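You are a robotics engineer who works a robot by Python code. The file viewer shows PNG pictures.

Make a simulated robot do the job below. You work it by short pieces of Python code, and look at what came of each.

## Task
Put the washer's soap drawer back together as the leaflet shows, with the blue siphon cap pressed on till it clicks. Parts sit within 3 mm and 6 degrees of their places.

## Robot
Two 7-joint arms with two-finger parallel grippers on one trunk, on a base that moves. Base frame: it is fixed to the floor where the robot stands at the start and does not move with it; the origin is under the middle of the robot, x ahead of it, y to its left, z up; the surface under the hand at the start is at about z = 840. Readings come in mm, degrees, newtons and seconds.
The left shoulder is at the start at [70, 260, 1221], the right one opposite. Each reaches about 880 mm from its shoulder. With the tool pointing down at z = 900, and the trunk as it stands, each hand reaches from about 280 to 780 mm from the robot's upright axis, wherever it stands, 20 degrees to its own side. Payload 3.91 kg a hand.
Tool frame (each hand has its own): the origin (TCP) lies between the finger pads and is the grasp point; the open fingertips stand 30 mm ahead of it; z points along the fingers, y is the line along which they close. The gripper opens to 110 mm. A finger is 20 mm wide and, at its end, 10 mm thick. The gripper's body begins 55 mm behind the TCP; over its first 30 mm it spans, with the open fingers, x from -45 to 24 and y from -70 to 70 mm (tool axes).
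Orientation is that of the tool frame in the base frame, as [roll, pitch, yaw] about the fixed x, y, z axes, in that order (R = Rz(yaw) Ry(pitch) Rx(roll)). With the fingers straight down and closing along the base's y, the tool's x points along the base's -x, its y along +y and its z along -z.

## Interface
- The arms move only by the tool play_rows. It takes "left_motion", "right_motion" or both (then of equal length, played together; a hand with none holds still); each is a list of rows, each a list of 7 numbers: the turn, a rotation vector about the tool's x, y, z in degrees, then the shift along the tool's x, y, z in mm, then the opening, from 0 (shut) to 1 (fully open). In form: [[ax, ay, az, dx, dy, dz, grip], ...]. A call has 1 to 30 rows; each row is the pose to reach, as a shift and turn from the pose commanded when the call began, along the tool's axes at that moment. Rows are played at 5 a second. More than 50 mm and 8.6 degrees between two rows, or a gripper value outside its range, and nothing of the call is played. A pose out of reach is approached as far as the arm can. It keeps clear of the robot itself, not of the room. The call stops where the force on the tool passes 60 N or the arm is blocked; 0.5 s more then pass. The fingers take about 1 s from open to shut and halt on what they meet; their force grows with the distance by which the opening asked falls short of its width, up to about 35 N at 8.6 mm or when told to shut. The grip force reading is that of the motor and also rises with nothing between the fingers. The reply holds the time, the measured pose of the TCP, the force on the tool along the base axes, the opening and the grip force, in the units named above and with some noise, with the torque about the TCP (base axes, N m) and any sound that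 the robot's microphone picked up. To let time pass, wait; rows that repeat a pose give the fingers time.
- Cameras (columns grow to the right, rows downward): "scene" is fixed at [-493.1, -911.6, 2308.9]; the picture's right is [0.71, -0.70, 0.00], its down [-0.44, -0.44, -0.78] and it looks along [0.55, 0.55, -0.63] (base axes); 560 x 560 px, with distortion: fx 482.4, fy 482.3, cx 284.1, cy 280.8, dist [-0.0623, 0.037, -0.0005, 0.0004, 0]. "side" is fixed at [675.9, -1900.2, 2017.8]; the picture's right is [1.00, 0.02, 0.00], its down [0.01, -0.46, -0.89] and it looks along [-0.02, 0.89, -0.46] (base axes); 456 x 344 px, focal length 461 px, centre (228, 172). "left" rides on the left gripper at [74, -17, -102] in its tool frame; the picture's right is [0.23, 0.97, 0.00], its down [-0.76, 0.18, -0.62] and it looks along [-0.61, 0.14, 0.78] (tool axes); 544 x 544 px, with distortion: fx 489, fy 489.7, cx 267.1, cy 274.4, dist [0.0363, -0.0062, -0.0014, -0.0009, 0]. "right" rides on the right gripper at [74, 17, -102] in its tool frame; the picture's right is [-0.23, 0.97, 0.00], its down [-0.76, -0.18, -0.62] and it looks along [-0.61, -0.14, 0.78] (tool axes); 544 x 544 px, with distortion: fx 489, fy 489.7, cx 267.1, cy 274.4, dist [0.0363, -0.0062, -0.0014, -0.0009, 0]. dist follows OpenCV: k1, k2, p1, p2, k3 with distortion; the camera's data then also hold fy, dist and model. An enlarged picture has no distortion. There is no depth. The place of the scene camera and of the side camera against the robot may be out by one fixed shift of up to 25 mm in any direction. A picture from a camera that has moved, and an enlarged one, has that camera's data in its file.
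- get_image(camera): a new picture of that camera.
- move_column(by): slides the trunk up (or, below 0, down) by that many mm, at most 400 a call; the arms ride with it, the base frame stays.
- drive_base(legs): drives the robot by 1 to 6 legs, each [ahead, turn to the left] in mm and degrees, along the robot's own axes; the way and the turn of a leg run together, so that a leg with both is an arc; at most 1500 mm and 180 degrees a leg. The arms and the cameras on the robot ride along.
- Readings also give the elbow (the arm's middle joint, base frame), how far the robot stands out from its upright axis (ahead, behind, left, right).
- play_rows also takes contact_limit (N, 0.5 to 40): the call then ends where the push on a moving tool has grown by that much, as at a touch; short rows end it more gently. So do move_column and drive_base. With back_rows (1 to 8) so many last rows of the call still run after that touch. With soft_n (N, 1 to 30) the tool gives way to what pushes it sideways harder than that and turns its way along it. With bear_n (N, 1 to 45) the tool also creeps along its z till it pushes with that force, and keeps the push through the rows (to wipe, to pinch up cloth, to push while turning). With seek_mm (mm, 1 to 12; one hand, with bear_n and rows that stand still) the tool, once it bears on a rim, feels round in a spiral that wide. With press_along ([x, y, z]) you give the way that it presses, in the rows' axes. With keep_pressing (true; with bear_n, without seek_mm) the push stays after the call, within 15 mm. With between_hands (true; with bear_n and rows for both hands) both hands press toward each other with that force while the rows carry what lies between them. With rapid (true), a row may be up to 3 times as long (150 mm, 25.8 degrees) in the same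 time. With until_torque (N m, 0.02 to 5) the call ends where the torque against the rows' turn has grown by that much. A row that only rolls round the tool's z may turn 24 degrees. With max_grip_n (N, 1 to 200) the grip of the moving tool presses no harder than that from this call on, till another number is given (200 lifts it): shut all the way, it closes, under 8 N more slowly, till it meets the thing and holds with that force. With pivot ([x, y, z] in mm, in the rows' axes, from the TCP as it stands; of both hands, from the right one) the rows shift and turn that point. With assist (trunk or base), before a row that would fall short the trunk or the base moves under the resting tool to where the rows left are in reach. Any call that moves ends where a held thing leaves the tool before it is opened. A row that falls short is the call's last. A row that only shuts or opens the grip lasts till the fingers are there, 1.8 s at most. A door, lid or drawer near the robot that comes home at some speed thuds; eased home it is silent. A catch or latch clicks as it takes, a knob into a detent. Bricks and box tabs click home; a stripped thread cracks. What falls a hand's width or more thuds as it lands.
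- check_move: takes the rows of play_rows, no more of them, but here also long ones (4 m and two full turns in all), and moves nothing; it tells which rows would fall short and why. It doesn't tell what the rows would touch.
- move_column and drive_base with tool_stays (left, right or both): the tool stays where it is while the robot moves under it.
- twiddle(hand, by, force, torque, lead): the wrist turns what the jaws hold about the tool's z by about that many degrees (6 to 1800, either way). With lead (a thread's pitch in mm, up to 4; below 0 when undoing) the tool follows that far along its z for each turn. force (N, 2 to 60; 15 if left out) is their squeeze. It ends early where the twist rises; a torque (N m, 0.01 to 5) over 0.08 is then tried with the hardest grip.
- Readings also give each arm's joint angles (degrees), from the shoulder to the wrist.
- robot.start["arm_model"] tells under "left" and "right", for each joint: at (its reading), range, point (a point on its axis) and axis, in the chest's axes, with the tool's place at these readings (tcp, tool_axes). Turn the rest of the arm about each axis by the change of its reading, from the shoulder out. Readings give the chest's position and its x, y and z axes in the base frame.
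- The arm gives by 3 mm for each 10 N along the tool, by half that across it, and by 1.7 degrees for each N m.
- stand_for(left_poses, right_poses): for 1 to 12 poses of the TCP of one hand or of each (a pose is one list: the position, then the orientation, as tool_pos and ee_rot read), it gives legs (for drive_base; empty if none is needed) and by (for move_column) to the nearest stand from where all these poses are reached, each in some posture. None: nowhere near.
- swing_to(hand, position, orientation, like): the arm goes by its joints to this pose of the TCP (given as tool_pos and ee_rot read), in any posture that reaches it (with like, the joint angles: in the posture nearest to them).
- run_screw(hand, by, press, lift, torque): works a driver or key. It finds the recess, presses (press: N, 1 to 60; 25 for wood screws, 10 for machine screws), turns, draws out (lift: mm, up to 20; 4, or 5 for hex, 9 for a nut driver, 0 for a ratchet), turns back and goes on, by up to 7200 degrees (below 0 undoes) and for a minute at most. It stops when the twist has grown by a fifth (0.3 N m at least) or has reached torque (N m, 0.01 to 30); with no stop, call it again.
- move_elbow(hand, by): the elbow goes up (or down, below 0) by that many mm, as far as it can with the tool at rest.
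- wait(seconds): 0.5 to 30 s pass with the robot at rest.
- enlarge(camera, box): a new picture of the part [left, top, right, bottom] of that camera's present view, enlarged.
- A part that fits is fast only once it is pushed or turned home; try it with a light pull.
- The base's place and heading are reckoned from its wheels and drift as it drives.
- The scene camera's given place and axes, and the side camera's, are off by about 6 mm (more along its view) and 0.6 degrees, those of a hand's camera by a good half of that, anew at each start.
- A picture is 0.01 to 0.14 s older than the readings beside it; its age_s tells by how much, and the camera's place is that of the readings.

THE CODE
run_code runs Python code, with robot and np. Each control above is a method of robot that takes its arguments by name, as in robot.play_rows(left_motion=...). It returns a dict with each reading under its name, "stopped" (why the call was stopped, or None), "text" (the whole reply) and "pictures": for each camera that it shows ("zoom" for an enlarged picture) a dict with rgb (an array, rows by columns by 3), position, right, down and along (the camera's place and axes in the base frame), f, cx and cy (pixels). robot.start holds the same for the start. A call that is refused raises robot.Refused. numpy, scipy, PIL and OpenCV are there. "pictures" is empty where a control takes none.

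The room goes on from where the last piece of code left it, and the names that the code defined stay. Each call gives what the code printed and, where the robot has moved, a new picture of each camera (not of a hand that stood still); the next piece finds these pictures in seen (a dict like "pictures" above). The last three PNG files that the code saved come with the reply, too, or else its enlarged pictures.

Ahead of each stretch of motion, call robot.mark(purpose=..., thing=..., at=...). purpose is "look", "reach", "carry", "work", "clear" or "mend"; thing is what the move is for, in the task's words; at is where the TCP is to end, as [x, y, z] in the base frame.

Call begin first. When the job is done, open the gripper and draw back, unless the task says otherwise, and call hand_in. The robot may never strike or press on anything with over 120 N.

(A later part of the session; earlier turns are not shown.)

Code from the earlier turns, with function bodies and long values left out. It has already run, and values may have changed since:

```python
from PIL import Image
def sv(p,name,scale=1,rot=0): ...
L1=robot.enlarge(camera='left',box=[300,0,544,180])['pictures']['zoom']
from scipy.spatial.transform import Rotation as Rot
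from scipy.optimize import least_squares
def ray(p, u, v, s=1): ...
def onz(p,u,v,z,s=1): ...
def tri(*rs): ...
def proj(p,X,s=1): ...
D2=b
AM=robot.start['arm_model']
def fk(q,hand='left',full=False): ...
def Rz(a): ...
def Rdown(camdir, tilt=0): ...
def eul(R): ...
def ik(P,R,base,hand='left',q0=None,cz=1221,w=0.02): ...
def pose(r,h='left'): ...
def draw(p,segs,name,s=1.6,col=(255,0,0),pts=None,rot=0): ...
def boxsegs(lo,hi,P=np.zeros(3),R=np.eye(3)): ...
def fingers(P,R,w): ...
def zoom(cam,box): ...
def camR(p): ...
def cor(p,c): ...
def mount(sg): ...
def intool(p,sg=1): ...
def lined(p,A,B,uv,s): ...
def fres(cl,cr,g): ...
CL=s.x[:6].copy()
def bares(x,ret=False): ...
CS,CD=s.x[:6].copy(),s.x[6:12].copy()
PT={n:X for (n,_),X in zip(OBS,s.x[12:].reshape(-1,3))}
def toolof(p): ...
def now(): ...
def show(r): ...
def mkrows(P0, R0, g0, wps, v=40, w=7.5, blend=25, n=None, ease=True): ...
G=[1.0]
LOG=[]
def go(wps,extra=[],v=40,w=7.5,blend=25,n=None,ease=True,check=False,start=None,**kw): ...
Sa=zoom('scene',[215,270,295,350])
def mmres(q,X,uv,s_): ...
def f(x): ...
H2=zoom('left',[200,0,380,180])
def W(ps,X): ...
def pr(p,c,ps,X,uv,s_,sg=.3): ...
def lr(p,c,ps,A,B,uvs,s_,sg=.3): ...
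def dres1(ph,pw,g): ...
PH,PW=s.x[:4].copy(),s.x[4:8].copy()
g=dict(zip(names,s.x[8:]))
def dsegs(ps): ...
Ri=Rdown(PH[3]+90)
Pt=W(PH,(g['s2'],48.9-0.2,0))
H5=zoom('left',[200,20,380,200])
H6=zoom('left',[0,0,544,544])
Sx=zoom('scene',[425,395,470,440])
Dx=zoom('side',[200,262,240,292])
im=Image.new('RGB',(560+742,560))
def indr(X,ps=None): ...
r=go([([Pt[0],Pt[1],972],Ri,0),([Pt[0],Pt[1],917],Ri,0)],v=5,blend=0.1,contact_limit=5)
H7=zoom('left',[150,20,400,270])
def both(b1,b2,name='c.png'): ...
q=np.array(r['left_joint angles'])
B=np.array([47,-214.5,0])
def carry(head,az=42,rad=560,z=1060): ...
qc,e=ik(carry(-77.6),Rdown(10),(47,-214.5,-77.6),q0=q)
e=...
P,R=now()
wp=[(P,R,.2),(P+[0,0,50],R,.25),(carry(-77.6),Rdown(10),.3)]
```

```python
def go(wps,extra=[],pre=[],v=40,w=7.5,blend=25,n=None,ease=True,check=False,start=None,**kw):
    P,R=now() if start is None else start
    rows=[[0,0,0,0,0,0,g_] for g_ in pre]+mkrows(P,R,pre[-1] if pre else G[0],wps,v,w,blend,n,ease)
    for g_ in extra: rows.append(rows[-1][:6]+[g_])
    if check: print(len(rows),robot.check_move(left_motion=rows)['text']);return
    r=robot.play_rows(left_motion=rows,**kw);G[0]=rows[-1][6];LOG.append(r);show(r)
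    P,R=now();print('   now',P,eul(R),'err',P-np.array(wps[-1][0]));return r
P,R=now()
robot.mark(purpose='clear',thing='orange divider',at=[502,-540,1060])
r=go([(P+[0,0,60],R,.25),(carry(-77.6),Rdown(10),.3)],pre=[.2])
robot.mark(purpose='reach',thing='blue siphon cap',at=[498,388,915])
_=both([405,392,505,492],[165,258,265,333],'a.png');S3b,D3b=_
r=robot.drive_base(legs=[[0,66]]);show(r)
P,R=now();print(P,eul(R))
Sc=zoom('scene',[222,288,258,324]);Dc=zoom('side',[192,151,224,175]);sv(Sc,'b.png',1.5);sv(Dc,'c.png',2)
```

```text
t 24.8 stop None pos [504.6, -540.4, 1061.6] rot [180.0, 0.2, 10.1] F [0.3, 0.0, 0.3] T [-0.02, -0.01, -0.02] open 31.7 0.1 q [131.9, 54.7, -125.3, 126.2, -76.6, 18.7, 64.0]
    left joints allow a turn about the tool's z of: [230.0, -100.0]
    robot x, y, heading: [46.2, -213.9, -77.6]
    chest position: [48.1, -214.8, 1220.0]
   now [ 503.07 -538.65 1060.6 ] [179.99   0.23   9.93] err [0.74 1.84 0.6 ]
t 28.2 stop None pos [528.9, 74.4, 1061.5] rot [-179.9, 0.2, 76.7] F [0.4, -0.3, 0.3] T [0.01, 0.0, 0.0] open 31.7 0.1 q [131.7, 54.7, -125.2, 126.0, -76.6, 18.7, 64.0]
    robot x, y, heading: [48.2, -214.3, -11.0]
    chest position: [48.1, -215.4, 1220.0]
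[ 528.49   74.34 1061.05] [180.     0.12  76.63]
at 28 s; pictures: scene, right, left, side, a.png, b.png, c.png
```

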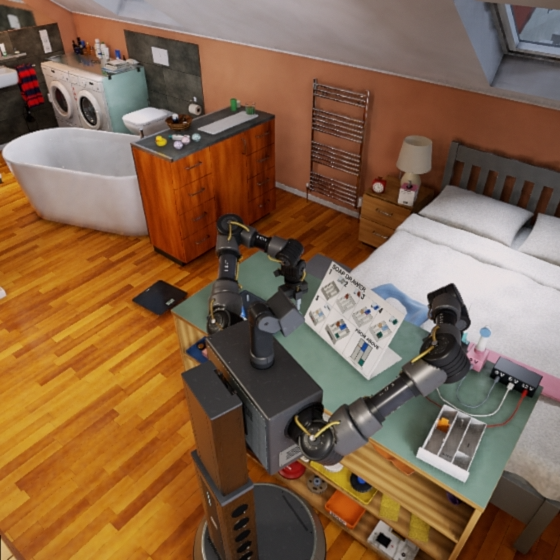

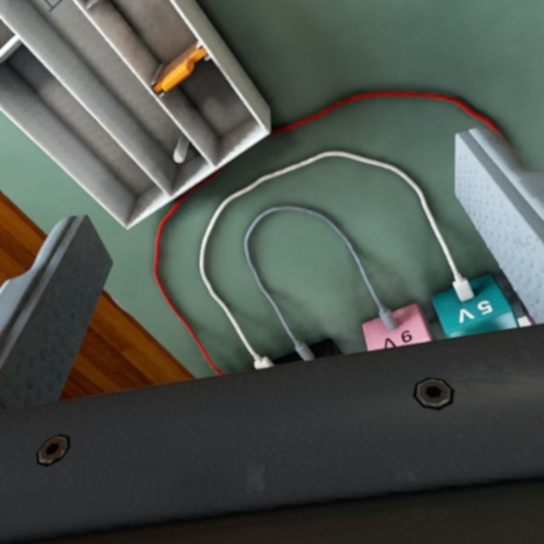

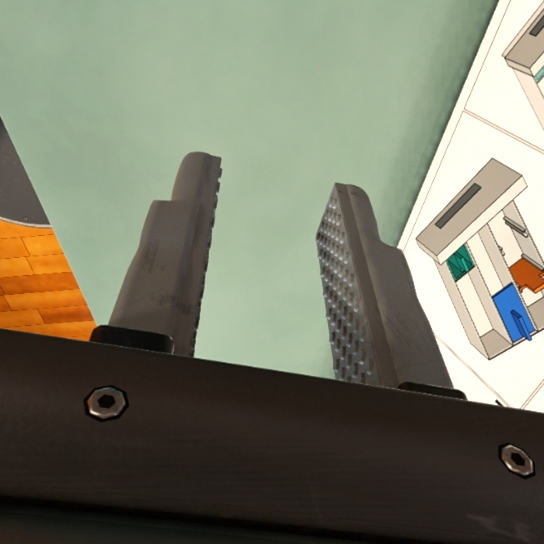

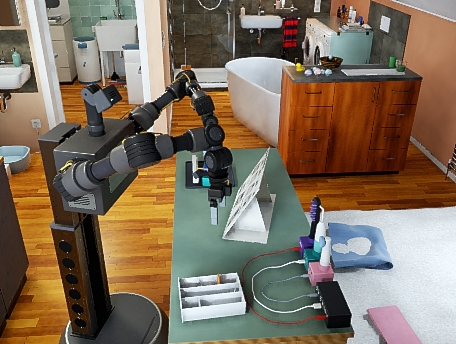

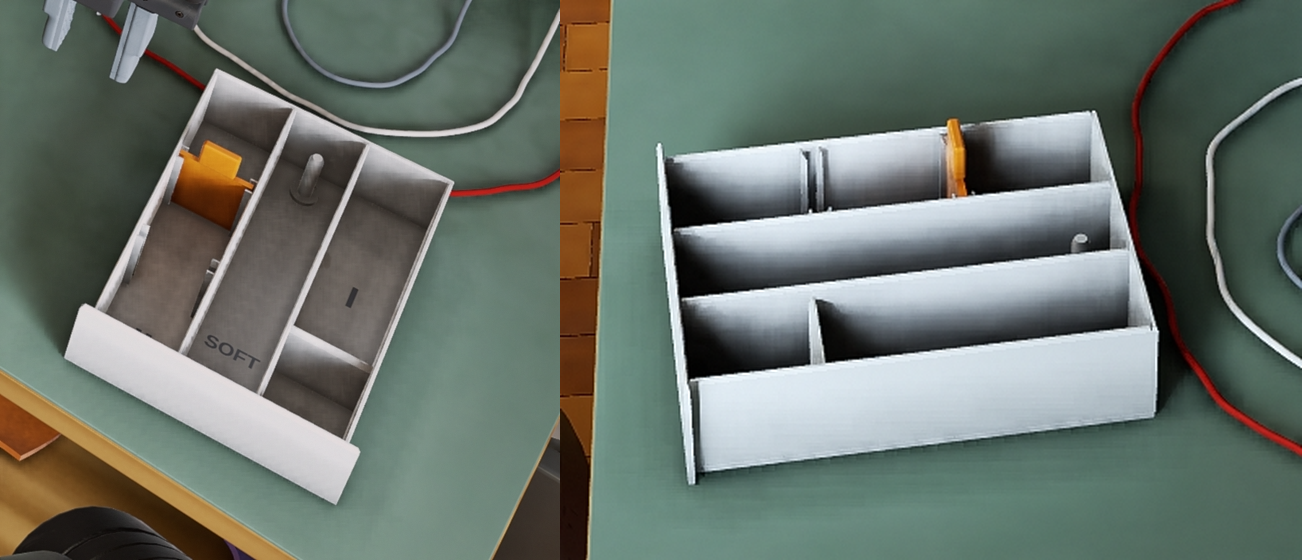

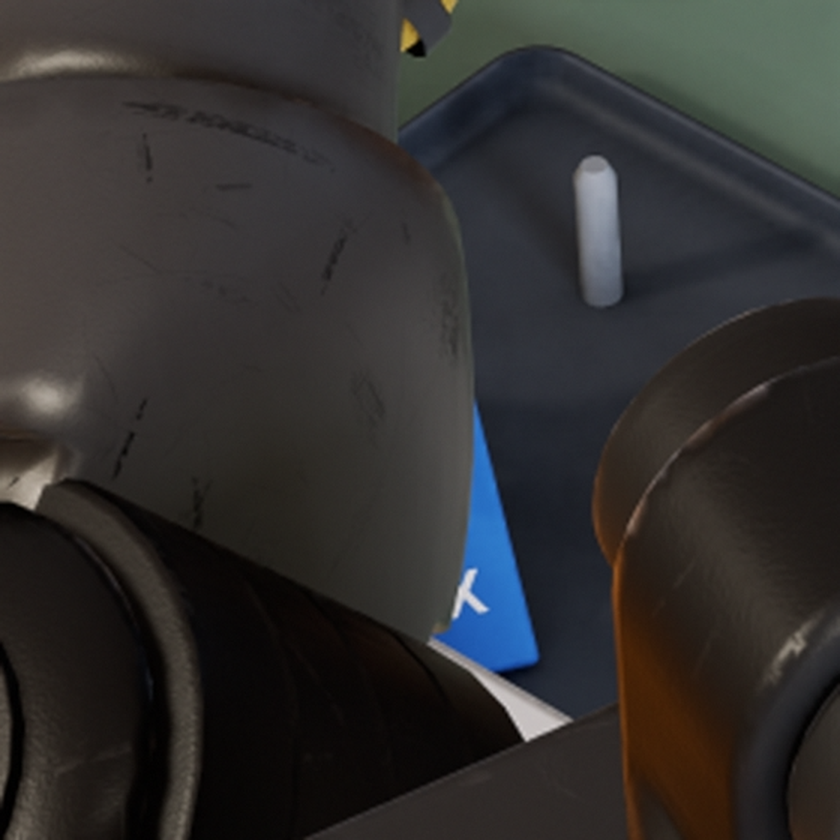

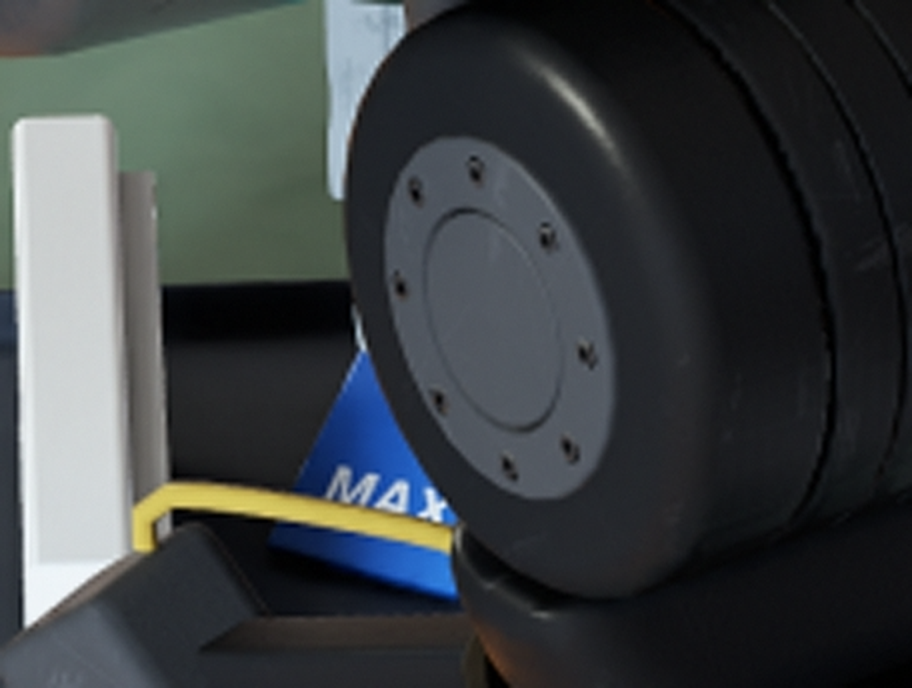

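```python
sv(zoom('scene',[298,255,418,375]),'a.png',1.8)
Rp=zoom('right',[110,70,280,240]);sv(Rp,'b.png',1.6)
# cap frame: origin rear edge centre of top face, x to the rear, y left, z up
def capR(yaw,tilt,roll=0): return Rz(yaw)@Rot.from_euler('y',-tilt,degrees=True).as_matrix()@Rot.from_euler('x',roll,degrees=True).as_matrix()
def f(x):
    Rk=capR(x[3],x[4]);Lk,wk,t0,t1,th=x[5:10];o=[]
    for p,c,X,uv,s_ in [(Sa,CS,(0,wk,0),(187,340),1.6),(Sa,CS,(0,-wk,0),(291,321),1.6),(Sa,CS,(-Lk,-wk,0),(338,519),1.6),
      (D2,CD,(0,wk,0),(442,172),2),(D2,CD,(0,-wk,0),(594,205),2),(D2,CD,(-Lk,-wk,0),(458,497),2),(D2,CD,(-Lk,wk,0),(305,459),2),
      (L1,CL,(0,-wk,0),(727,191),1.6),(L1,CL,(t0,0,th),(812,45),1.6),(D2,CD,(t0,0,th),(481,165),2),(D2,CD,(t1,0,th),(419,303),2),(Sa,CS,(t0,0,th),(243,330),1.6),(Sa,CS,(t1,0,th),(265,424),1.6)]:
        o+=mmres(cor(p,c),x[:3]+Rk@np.array(X),uv,s_)
    return o
s=least_squares(f,[508,410,895,63,36,84,21.5,-5,-45,14]);KX=s.x.copy();print(KX,np.abs(s.fun).max())
def capsegs(P_,R_,tube=-20,tl=42):
    Lk,wk,t0,t1,th=KX[5:10]
    S=boxsegs((-Lk,-wk,-3),(0,wk,0),P_,R_)+boxsegs((t1,-3,0),(t0,3,th),P_,R_)
    c=[P_+R_@[tube+7*np.cos(a),7*np.sin(a),-tl] for a in np.linspace(0,2*np.pi,17)]
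    return S+list(zip(c[:-1],c[1:]))
draw(cor(D2,CD),capsegs(KX[:3],capR(*KX[3:5])),'c.png',2)
print('peg in drawer',indr(PT['dpeg'],PW))
```

```text
[508.47 409.23 895.57  62.86  36.41  83.54  21.49  -4.74 -44.08  19.31] 0.9274025720544835
peg in drawer [194.84   1.16  42.63]
at 28 s; pictures: a.png, b.png, c.png
```

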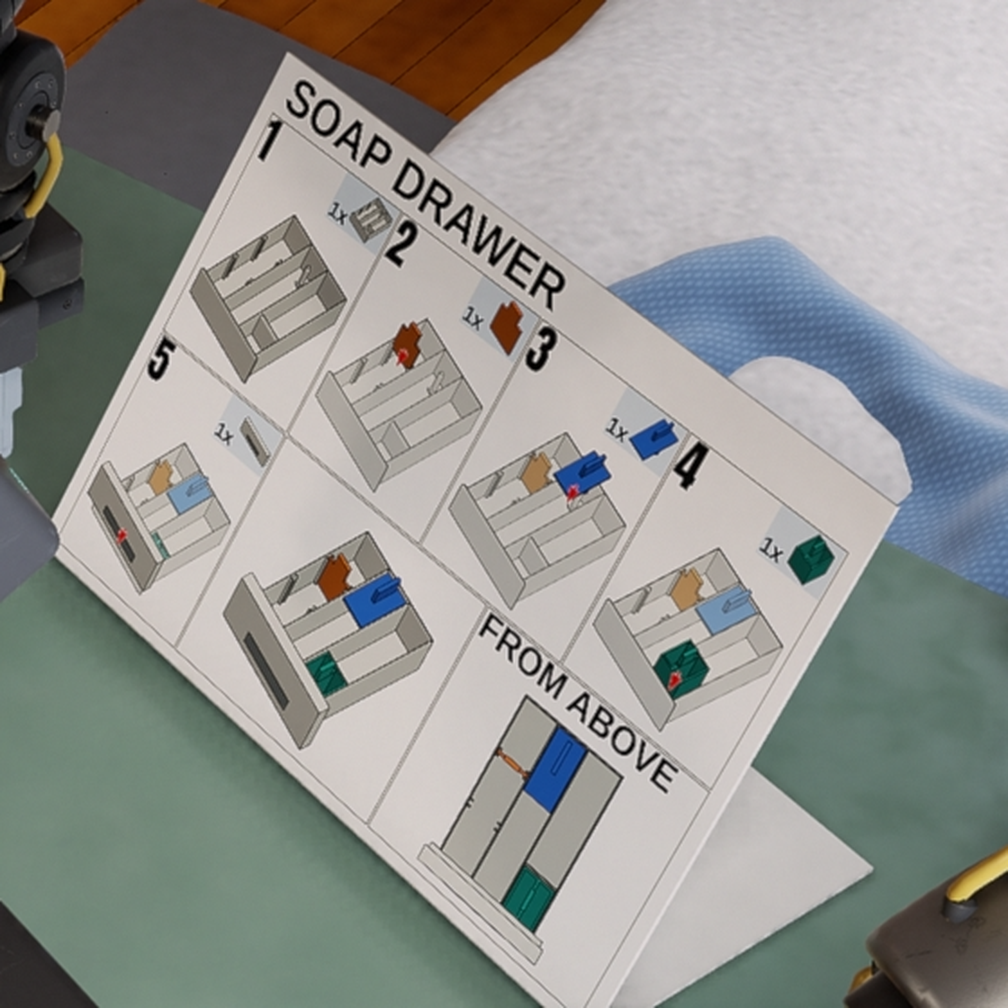

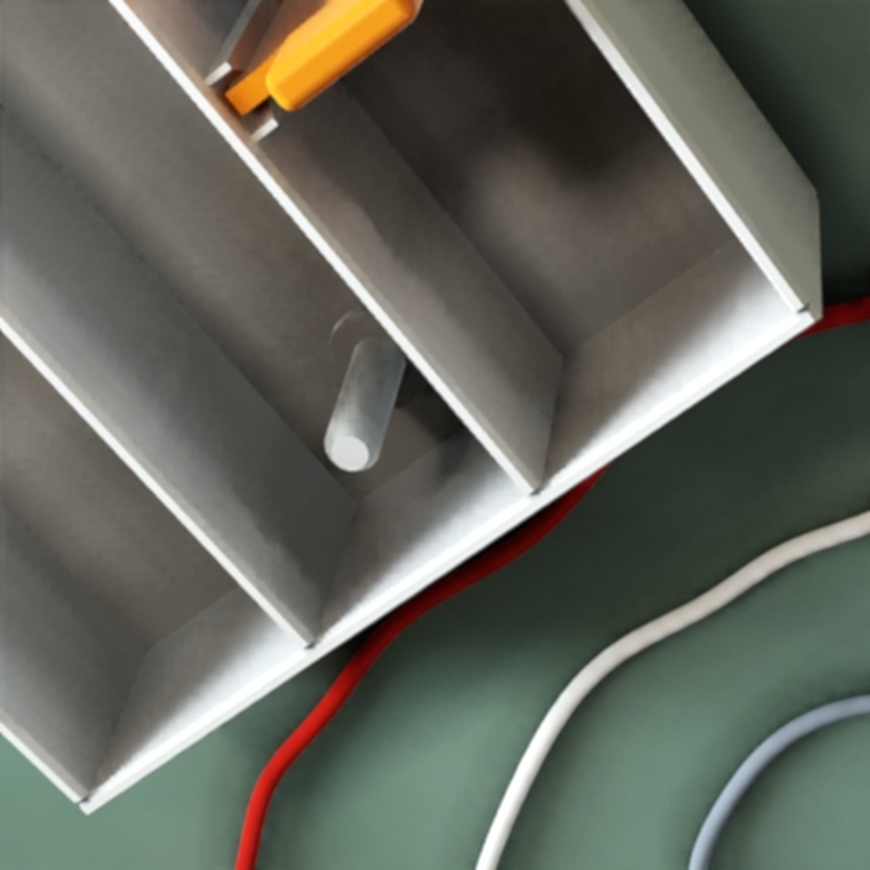

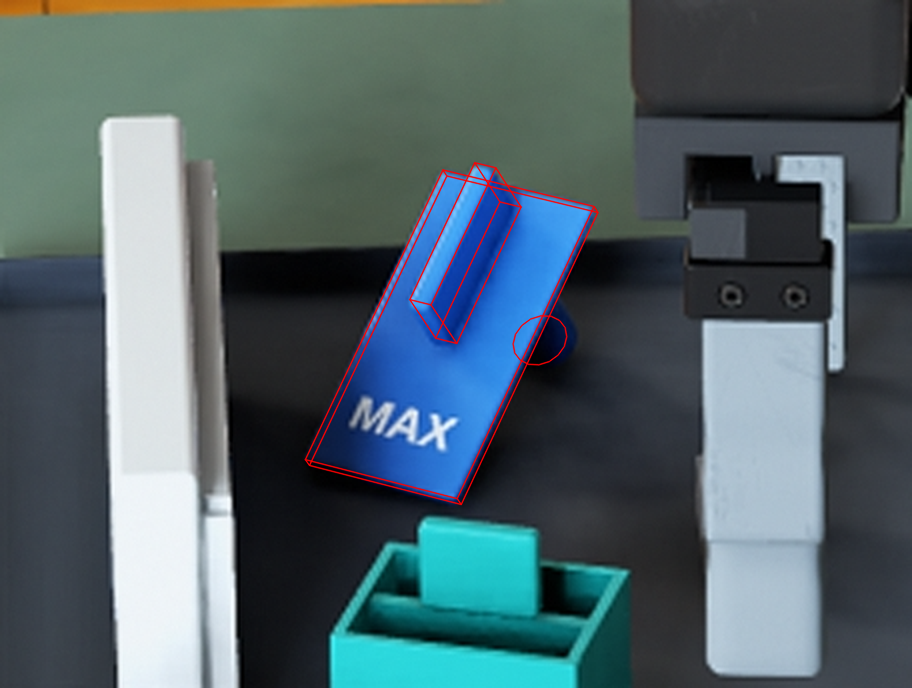

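```python
Rk=capR(*KX[3:5]);Rt=Rk@np.diag([1.,-1,-1])
Pp=KX[:3]+Rk@[-19,0,72];print(Pp,eul(Rt))
wp=[(KX[:3]+Rk@[-19,0,125],Rt,.3),(Pp,Rt,.3)]
go(wp,check=True)
r=go(wp);print(r['left_elbow'])
K1=zoom('left',[130,0,430,300]);sv(K1,'a.png',1.6);draw(cor(K1,CL),capsegs(KX[:3],Rk,-18,47),'b.png')
```

```text
[482.   357.6  942.24] [180.   -36.41  62.86]
10 left hand would fall short: row 5, 6, 7, 8, 9, 10 (row 5: joint 3, 5 at its end (1 is at the shoulder); short by 22.0 mm and 3.0 degrees; another posture of the arm reaches the last pose; with assist the robot looks for a place from which the rows are in reach)
t 29.7 stop None pos [497.2, 204.9, 1022.9] rot [178.6, -18.6, 69.7] F [-0.6, -0.4, -0.6] T [-0.02, 0.02, 0.02] open 31.7 0.0 q [142.2, 63.1, -146.9, 134.9, -83.6, -3.0, 52.2]
    left hand out of reach, approached as far as the arm can: row 5 (row 5: joint 3, 5 at its end (1 is at the shoulder); short by 23.0 mm and 3.0 degrees)
    left joints allow a turn about the tool's z of: [220.0, -120.0]
    robot x, y, heading: [48.2, -214.3, -11.0]
    chest position: [48.4, -215.1, 1220.2]
   now [ 497.97  204.72 1019.65] [178.58 -18.58  69.69] err [  15.97 -152.88   77.42]
[359.1, 325.6, 1350.4]
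at 30 s; pictures: scene, left, side, a.png, b.png
```

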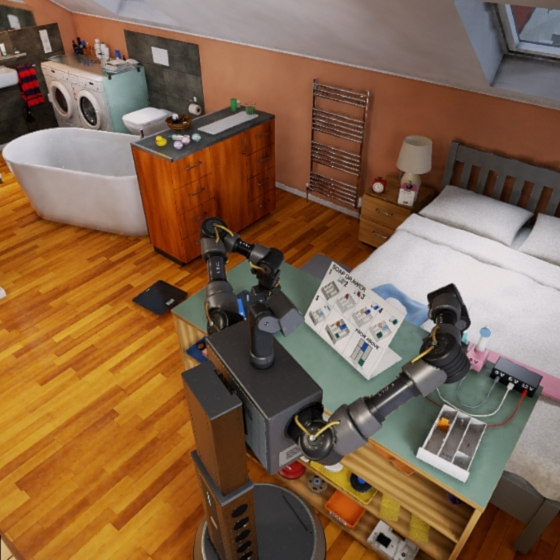

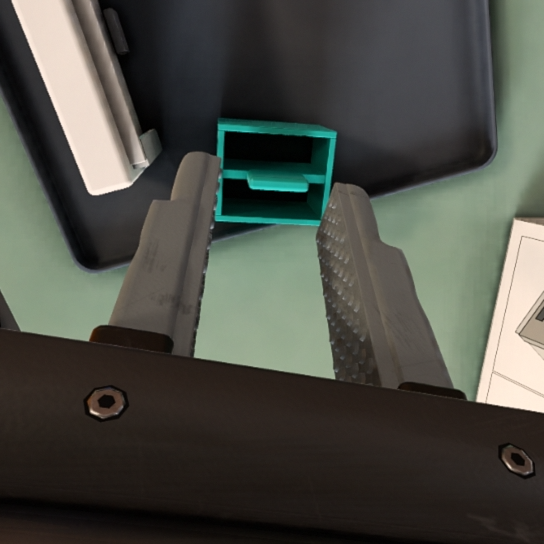

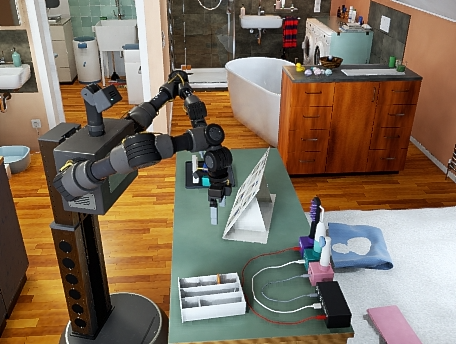

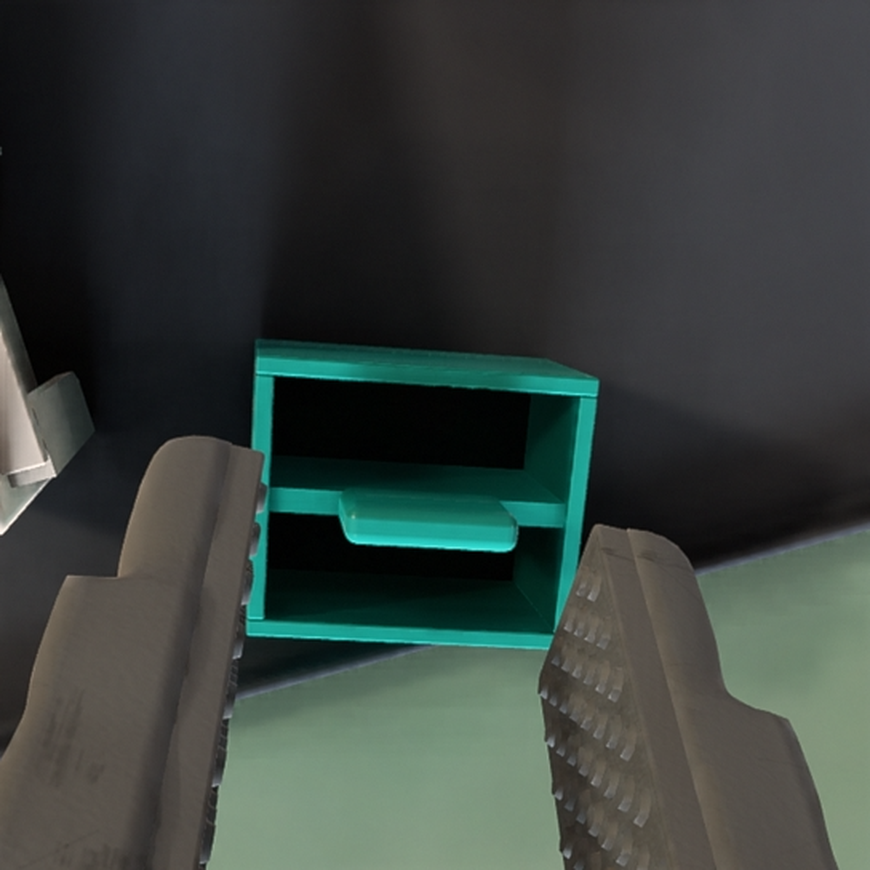

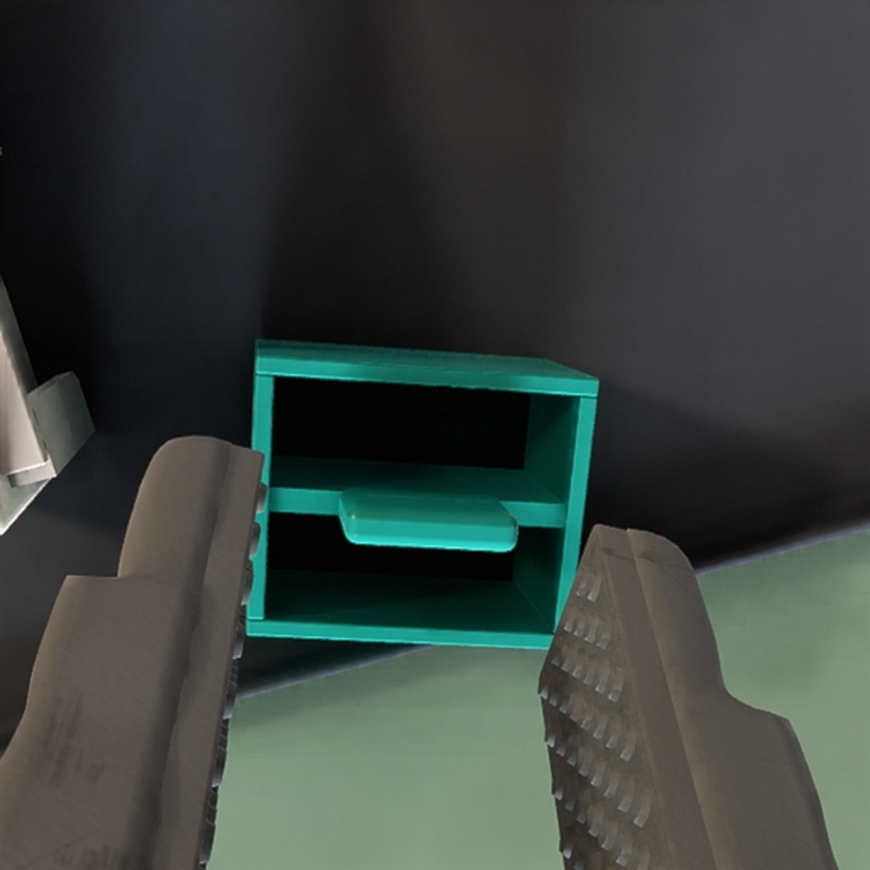

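```python
Pn1=zoom('left',[0,0,210,210]);sv(Pn1,'a.png',1.6)
Pn2=zoom('left',[78,110,170,202]);sv(Pn2,'b.png',1.6)
Kg=K1
def go(wps,extra=[],pre=[],v=40,w=7.5,blend=25,n=None,ease=True,check=False,start=None,**kw):
    P,R=now() if start is None else start
    rows=[[0,0,0,0,0,0,g_] for g_ in pre]+mkrows(P,R,pre[-1] if pre else G[0],wps,v,w,blend,n,ease)
    for g_ in extra: rows.append(rows[-1][:6]+[g_])
    t=robot.check_move(left_motion=rows)['text']
    if check: print(len(rows),t);return
    assert t.startswith('every row is in reach'),t
    r=robot.play_rows(left_motion=rows,**kw);G[0]=rows[-1][6];LOG.append(r);show(r)
    P,R=now();print('   now',P,eul(R),'err',P-np.array(wps[-1][0]));return r
Pgk=KX[:3]+Rk@[-19,0,31.5]
for tl in(15,20,25):
    go([([490,325,985],Rdown(65,tl),.3),(Pp,Rt,.3),(Pgk,Rt,.2)],check=True)
go([([490,325,985],Rdown(65,20),.3),(Pp,Rt,.3),(Pgk,Rt,.2),(Pgk+[0,0,40],Rdown(63,30),0),([505,300,1030],Rdown(68,5),0),(carry(-11),Rdown(77),0)],check=True)
```

```text
9 left hand would fall short: row 1, 2, 3, 4, 5, 6, 7, 8, 9 (row 1: joint 3, 5 at its end (1 is at the shoulder); short by 14.0 mm and 1.0 degrees; another posture of the arm reaches the last pose; with assist the robot looks for a place from which the rows are in reach)
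8 left hand would fall short: row 1, 2, 3, 4, 5, 6, 7, 8 (row 1: joint 3, 5 at its end (1 is at the shoulder); short by 15.0 mm and 1.0 degrees; another posture of the arm reaches the last pose; with assist the robot looks for a place from which the rows are in reach)
8 left hand would fall short: row 1, 2, 3, 4, 5, 6, 7, 8 (row 1: joint 3, 5 at its end (1 is at the shoulder); short by 13.0 mm and 1.0 degrees; another posture of the arm reaches the last pose; with assist the robot looks for a place from which the rows are in reach)
19 left hand would fall short: row 1, 2, 3, 4, 5, 6, 7, 8, 9, 10, 11, 12, 13, 14 (row 1: joint 3, 5 at its end (1 is at the shoulder); short by 14.0 mm and 1.0 degrees; another posture of the arm reaches the last pose; with assist the robot looks for a place from which the rows are in reach)
at 30 s; pictures: scene, side, a.png, b.png
```

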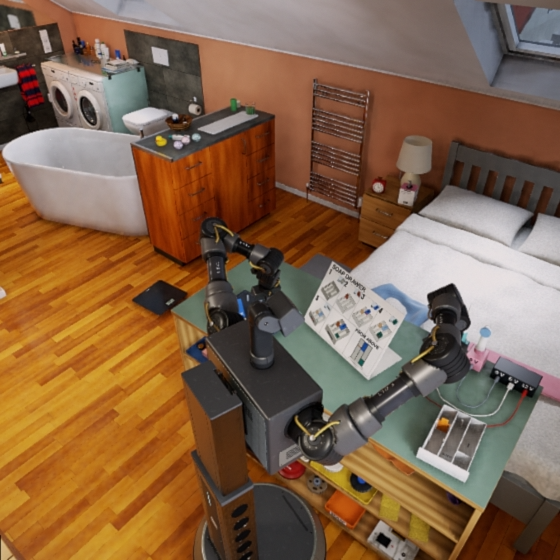

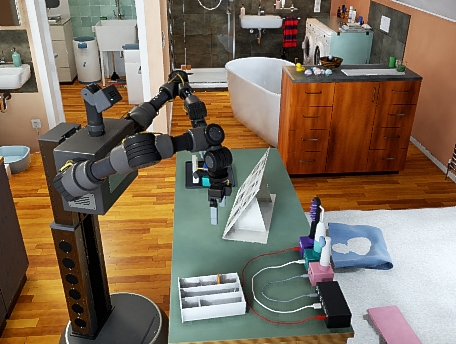

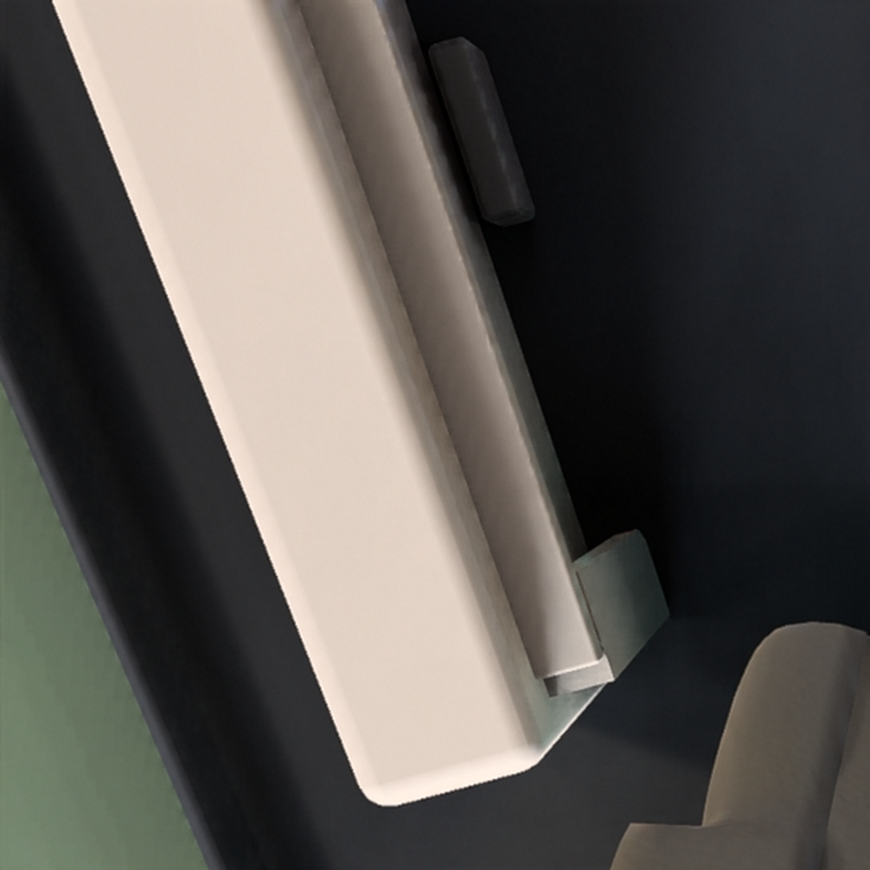

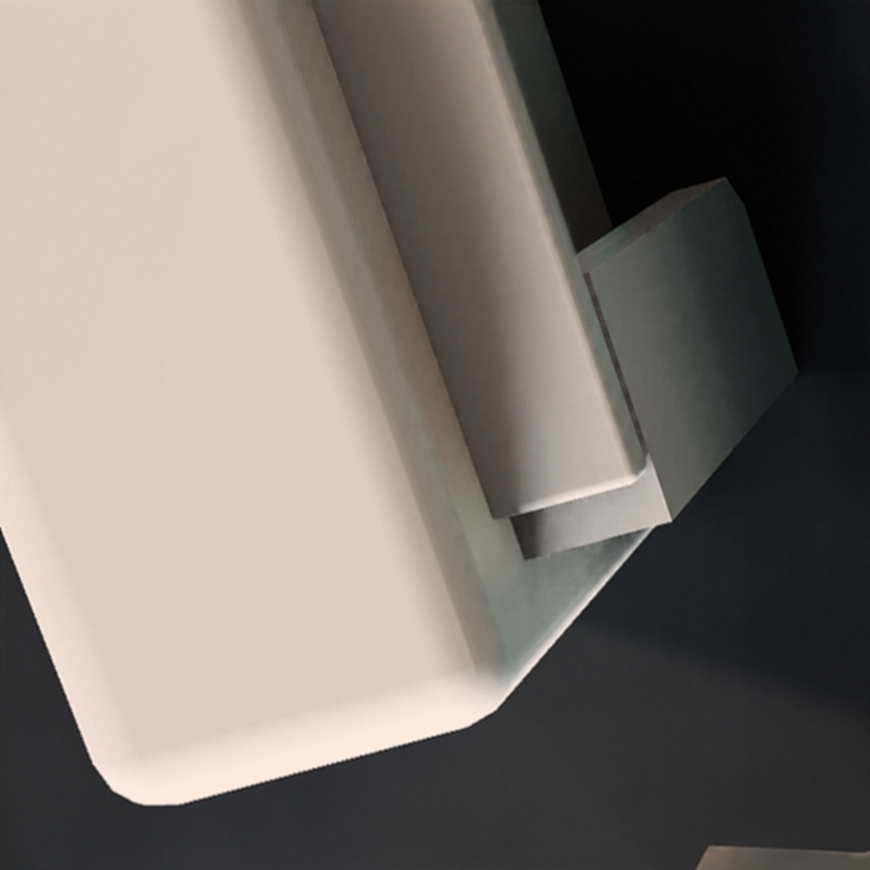

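```python
base=(48.2,-215,-11.0);qn=np.array(r['left_joint angles']);P,R=now()
def family(P_,R_,base,q0,cz=1220):
    Rb=Rz(base[2]);Pc_=Rb.T@(np.array(P_)-[base[0],base[1],cz]);Rc_=Rb.T@R_;rg=np.array(AM['left']['range']);out=[]
    for ez in range(160,-121,-40):
        def f(q):
            p,a,pts=fk(q,full=True);return np.r_[p-Pc_,Rot.from_matrix(a@Rc_.T).as_rotvec()*300,pts[3][2]-ez]
        s=least_squares(f,q0,max_nfev=40);q0=s.x
        out.append((ez,s.x.round(),round(min((s.x-rg[:,0]).min(),(rg[:,1]-s.x).min()),1),round(np.linalg.norm(s.fun),1)))
    return out
for n,P_,R_ in [('now',P,R),('mid',[490,325,985],Rdown(65,20)),('pre',Pp,Rt),('grasp',Pgk,Rt)]:
    print(n)
    for o in family(P_,R_,base,qn): print('  ',*o)
```

```text
now
   160 [ 147.   58. -157.  135.  -75.   -4.   52.] -10.4 0.0
   120 [ 139.   64. -143.  135.  -86.   -3.   52.] -1.9 0.0
   80 [ 126.   69. -123.  135.  -96.   -3.   52.] -12.2 0.0
   40 [ 107.   72.  -98.  135. -106.   -3.   53.] -22.1 0.0
   0 [  86.   71.  -70.  135. -116.   -2.   52.] -32.2 0.0
   -40 [  69.   67.  -47.  135. -127.   -2.   52.] -42.7 0.0
   -80 [  58.   61.  -29.  136. -138.   -1.   52.] -54.0 0.0
   -120 [  52.   53.  -14.  136. -151.   -1.   52.] -67.2 0.0
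mid
   160 [ 166.   62. -195.  123.  -58.  -10.   21.] -48.0 0.0
   120 [ 171.   70. -190.  122.  -70.  -12.   20.] -42.5 0.0
   80 [ 174.   77. -184.  121.  -81.  -13.   19.] -37.0 0.0
   40 [ 174.   84. -176.  121.  -91.  -15.   18.] -29.1 0.0
   0 [ 243.   91. -238.  120. -101.  -17.   18.] -90.9 0.0
   -40 [ 196.   97. -183.  120. -111.  -19.   18.] -35.7 0.0
   -80 [ 197.  105. -175.  119. -122.  -21.   18.] -38.1 0.0
   -120 [ 201.  113. -169.  118. -135.  -24.   19.] -50.6 0.0
pre
   160 [ 146.   54. -200.  126.  -42.  -36.   29.] -53.4 0.0
   120 [ 153.   66. -193.  125.  -59.  -37.   26.] -46.2 0.0
   80 [ 158.   74. -188.  125.  -71.  -38.   25.] -41.2 0.0
   40 [ 162.   82. -184.  125.  -82.  -40.   24.] -36.8 0.0
   0 [ 164.   89. -177.  124.  -92.  -41.   23.] -30.3 0.0
   -40 [ 172.   96. -177.  124. -102.  -42.   23.] -30.2 0.0
   -80 [ 176.  102. -173.  123. -112.  -44.   23.] -28.2 0.0
   -120 [ 180.  109. -169.  123. -123.  -45.   23.] -39.0 0.0
grasp
   160 [ 131.   43. -210.  120.  -17.  -34.   28.] -62.8 7.2
   120 [ 143.   62. -197.  119.  -43.  -37.   21.] -49.6 0.0
   80 [ 151.   72. -191.  118.  -57.  -39.   17.] -43.8 0.0
   40 [ 158.   81. -188.  117.  -68.  -41.   14.] -40.9 0.0
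   0 [ 183.   88. -204.  117.  -78.  -44.   12.] -56.6 0.0
   -40 [ 156.   96. -168.  116.  -87.  -46.   10.] -21.1 0.0
   -80 [ 164.  102. -168.  115.  -97.  -49.    9.] -21.0 0.0
   -120 [ 170.  109. -165.  114. -107.  -52.    8.] -22.8 0.0
at 30 s; pictures: none, as the robot has not moved
```

```python
for hd in(0,10,20):
  print('HEAD',hd)
  for n,P_,R_ in [('now',P,R),('mid',[490,325,985],Rdown(65,20)),('pre',Pp,Rt),('grasp',Pgk,Rt),('lift',Pgk+[0,0,60],Rdown(65,20)),('gr',[512,201,920],Rdown(-12)),('pa',[417,310,925],Rdown(96)),('paup',[417,310,1040],Rdown(96))]:
    fm=family(P_,R_,(48.2,-215,hd),np.array([125,50,-130,120,-70,-5,40.]))
    b_=max(fm,key=lambda o:o[2]);print('  ',n,*b_,[o[0] for o in fm if o[2]>0])
```

```text
HEAD 0
   now 160 [ 130.   46. -139.  125.  -74.   -1.   49.] 8.3 0.0 [160]
   mid 80 [ 124.   66. -133.  114.  -81.  -12.   20.] 3.5 0.0 [80]
   pre 40 [ 111.   67. -130.  118.  -82.  -37.   26.] 1.6 0.0 [40]
   grasp 160 [ 123.   29. -196.  115.  -20.  -27.   34.] -49.3 10.2 []
   lift 80 [ 129.   68. -145.  106.  -72.  -11.    8.] 2.5 0.0 [80, 40]
   gr 40 [ 104.   57. -119.  109.  -72.    2.  -52.] 12.4 0.0 [80, 40, 0]
   pa 40 [ 125.   77. -140.  115.  -73.    0.   41.] 7.3 0.0 [40, 0]
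   paup 80 [ 146.   76. -139.  117.  -90.   13.   42.] -5.6 0.0 []
HEAD 10
   now 160 [ 122.   33. -131.  115.  -71.    1.   45.] 12.7 0.0 [160, 120]
   mid 120 [ 120.   46. -137.  106.  -68.   -6.   19.] 9.9 0.0 [120, 80]
   pre 80 [ 112.   47. -138.  111.  -70.  -30.   25.] 8.8 0.0 [80, 40]
   grasp 40 [ 103.   50. -131.  103.  -68.  -34.   16.] 16.0 0.0 [40, 0]
   lift 80 [ 113.   53. -129.   97.  -71.   -9.    6.] 12.9 0.0 [120, 80, 40]
   gr 80 [ 108.   37. -131.  100.  -59.    9.  -52.] 16.3 0.0 [120, 80, 40, 0]
   pa 40 [ 106.   62. -120.  107.  -73.    2.   40.] 11.3 0.0 [80, 40, 0]
   paup 120 [ 129.   59. -130.  110.  -79.   16.   42.] 5.4 0.0 [160, 120]
HEAD 20
   now 160 [ 119.   19. -128.  104.  -68.    5.   39.] 16.2 0.0 [160, 120]
   mid 120 [ 114.   31. -132.   96.  -65.   -1.   16.] 14.8 0.0 [120, 80]
   pre 80 [ 108.   32. -134.  101.  -66.  -26.   20.] 13.3 0.0 [80, 40]
   grasp 160 [ 117.    5. -182.  100.  -21.  -13.   36.] -35.2 24.4 []
   lift 80 [ 108.   37. -124.   86.  -69.   -4.    3.] 15.5 0.0 [120, 80, 40]
   gr 160 [ 119.   -3. -178.   94.    0.   26.  -29.] -31.5 3.4 []
   pa 80 [ 109.   42. -131.   99.  -60.   10.   41.] 15.6 0.0 [80, 40, 0]
   paup 160 [ 126.   40. -135.  101.  -65.   22.   42.] 12.1 0.0 [160, 120]
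at 30 s; pictures: none, as the robot has not moved
```

```python
r=robot.drive_base(legs=[[0,25]],tool_stays='left');show(r);print(r['right_tool_pos'])
r=go([([485,325,985],Rdown(64,30),.3),(Pp,Rt,.3)])
K1=zoom('left',[130,0,430,300]);sv(K1,'a.png',1.6);draw(cor(K1,CL),capsegs(KX[:3],Rk,-18,47),'b.png')
```

```text
t 34.1 stop None pos [495.0, 207.2, 1022.7] rot [179.2, -18.6, 70.1] F [-0.1, 0.2, 0.6] T [-0.01, 0.03, -0.02] open 31.7 0.0 q [121.7, 26.2, -131.1, 110.6, -69.0, 3.7, 42.6]
    robot x, y, heading: [48.9, -216.2, 14.4]
    chest position: [48.4, -215.2, 1220.1]
[682.1, -269.2, 1163.0]
t 36.0 stop None pos [483.0, 357.8, 943.1] rot [-179.8, -36.3, 62.9] F [0.2, 0.5, 0.5] T [0.01, -0.01, 0.01] open 31.7 0.2 q [108.1, 41.8, -132.7, 106.4, -70.5, -29.3, 22.3]
    left joints allow a turn about the tool's z of: [190.0, -150.0]
    robot x, y, heading: [49.0, -216.2, 14.4]
    chest position: [49.9, -215.4, 1220.9]
   now [481.33 359.23 941.65] [-179.84  -36.25   62.61] err [-0.67  1.64 -0.59]
at 36 s; pictures: scene, right, left, side, a.png, b.png
```

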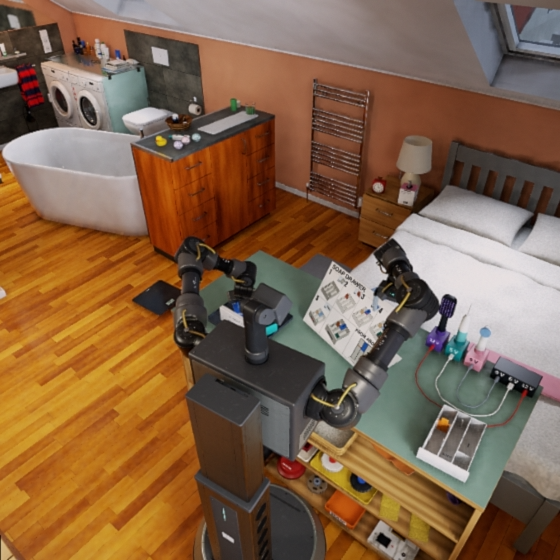

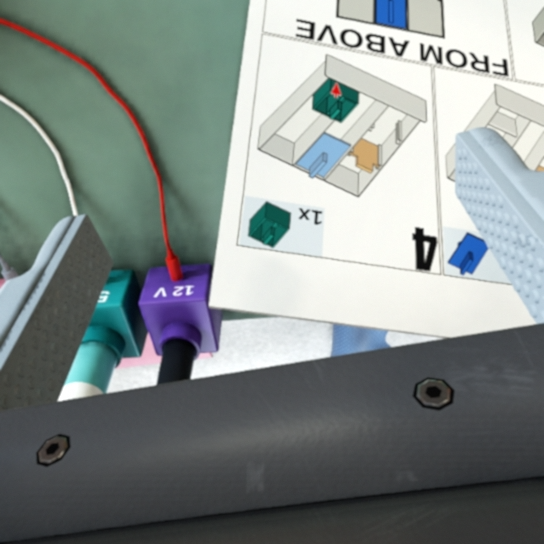

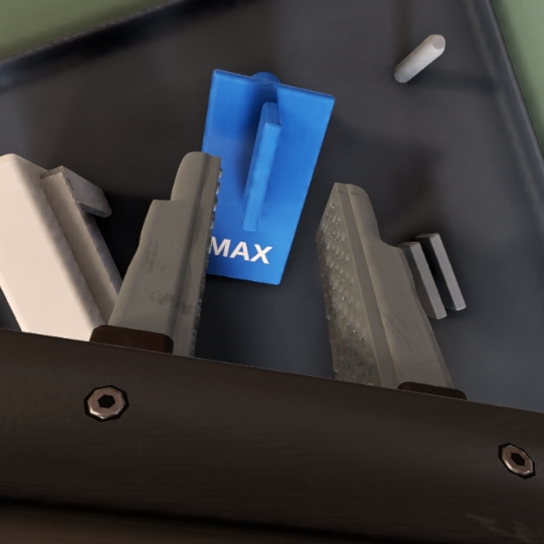

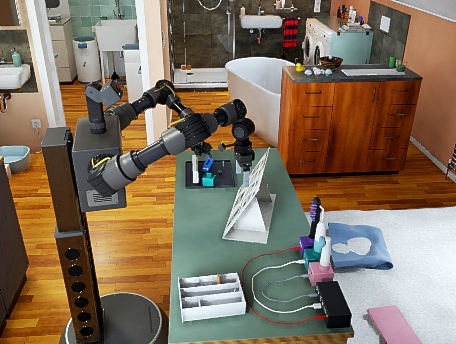

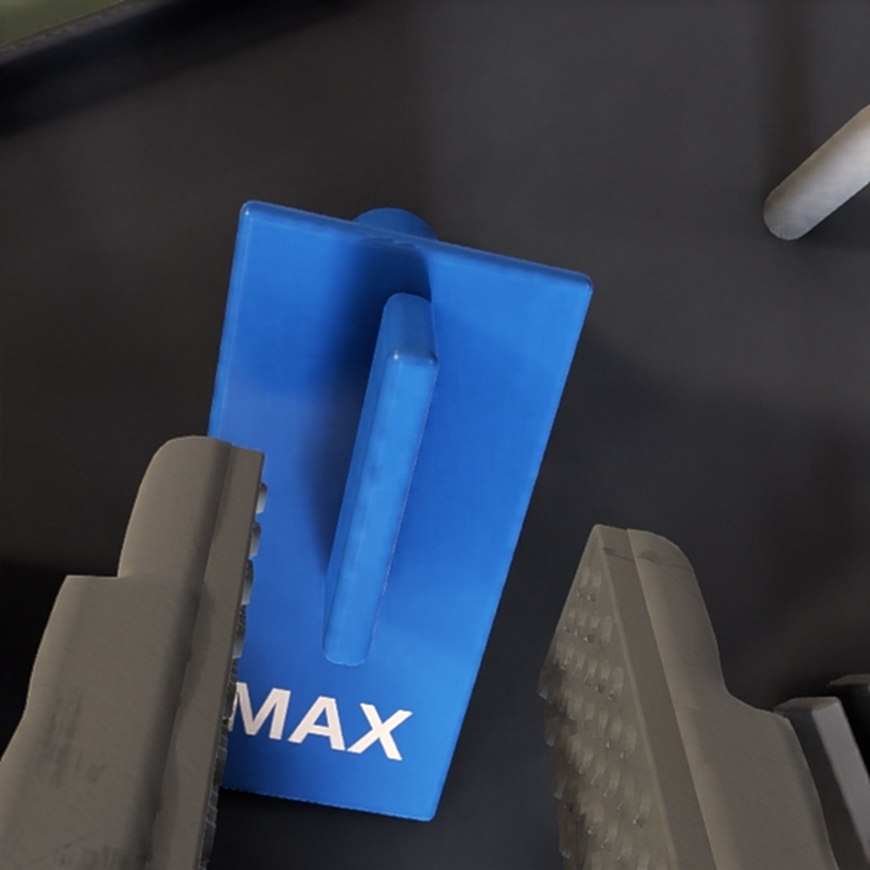

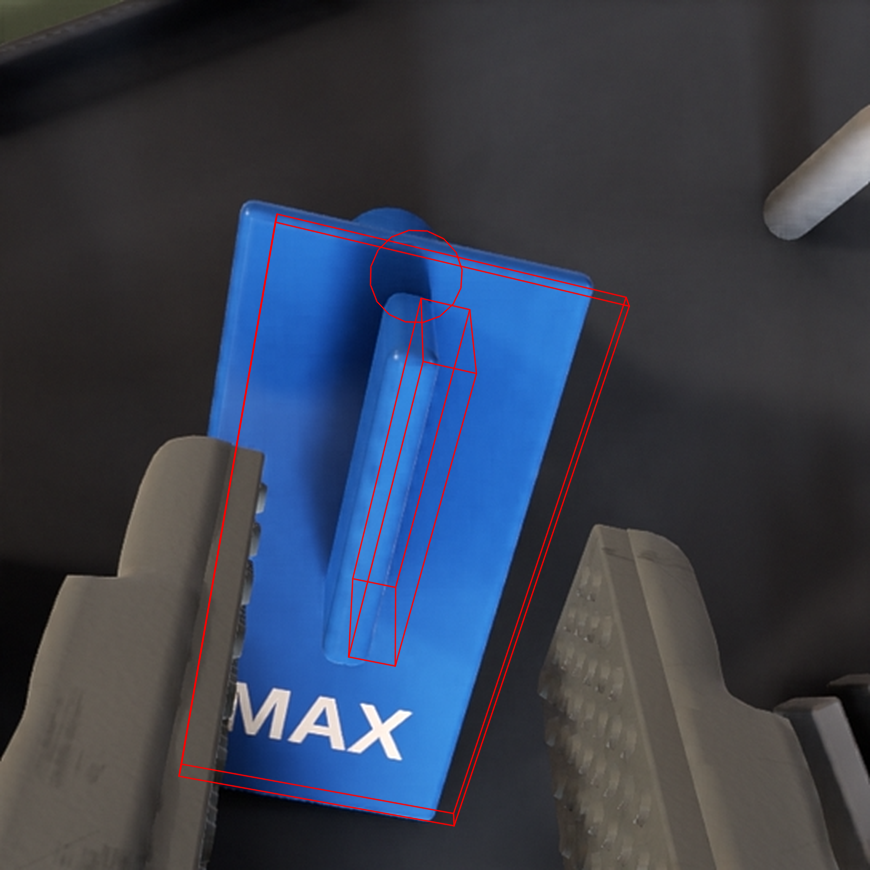

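```python
def lres(q,A,B,uvs,s_=1.6):
    o=[]
    for uv in uvs:
        o_,d=ray(q,*uv,s_);n=np.cross(d,B-A);n/=np.linalg.norm(n);o.append(n@(A-o_))
    return o
def capres(q,P_,R_,Lk,wk,E):
    T=lambda *X:P_+R_@np.array(X,float)
    return lres(q,T(0,wk,-1),T(-Lk,wk,-1),E[0])+lres(q,T(0,-wk,-.7),T(-Lk,-wk,-.7),E[1])+lres(q,T(0,wk,-2.2),T(0,-wk,-2.2),E[2])+lres(q,T(-Lk,wk,-.6),T(-Lk,-wk,-.6),E[3])
E=[[(241,209),(209,435)],[(593,290),(436,816)],[(256,200),(585,273)],[(225,788),(428,821)]]
s=least_squares(lambda x:capres(cor(K1,CL),np.r_[x[:2],KX[2]],capR(x[2],KX[4]),x[3],x[4],E),[505,410,63,84,21.5]);print(s.x,s.fun)
Pk=np.r_[s.x[:2],KX[2]];Rk=capR(s.x[2],KX[4]);KX[5:7]=s.x[3:5];Rt=Rk@np.diag([1.,-1,-1])
print('odometry shift',Pk-KX[:3])
Pgk=Pk+Rk@[-19,0,32]
robot.mark(purpose='reach',thing='blue siphon cap',at=[float(v) for v in Pgk.round()])
r=go([(Pk+Rk@[-19,0,55],Rt,.22),(Pgk,Rt,.18)],v=15,blend=8,extra=[0,0],max_grip_n=200)
Pck,Rck=now()
K2=zoom('left',[130,0,430,300]);sv(K2,'a.png',1.6);draw(cor(K2,CL),capsegs(Pk,Rk,-18,47),'b.png')
```

```text
[505.45 412.53  64.09  86.58  21.41] [ 0.01 -0.01 -0.09  0.09  0.09 -0.09  0.07 -0.07]
odometry shift [-3.02  3.3   0.  ]
t 38.1 stop None pos [491.2, 380.8, 912.3] rot [179.8, -36.7, 64.4] F [-0.2, 1.0, -0.1] T [0.01, -0.02, 0.01] open 4.9 35.5 q [101.8, 43.6, -129.2, 99.4, -67.8, -31.9, 16.4]
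    left_mean force: [0.08, 0.17, -0.11]
    left joints allow a turn about the tool's z of: [190.0, -160.0]
    robot x, y, heading: [49.0, -216.2, 14.4]
    chest position: [49.1, -214.5, 1221.1]
   now [491.22 381.07 909.93] [179.86 -36.69  64.33] err [ 0.75 -0.62 -0.11]
at 38 s; pictures: scene, left, side, a.png, b.png
```

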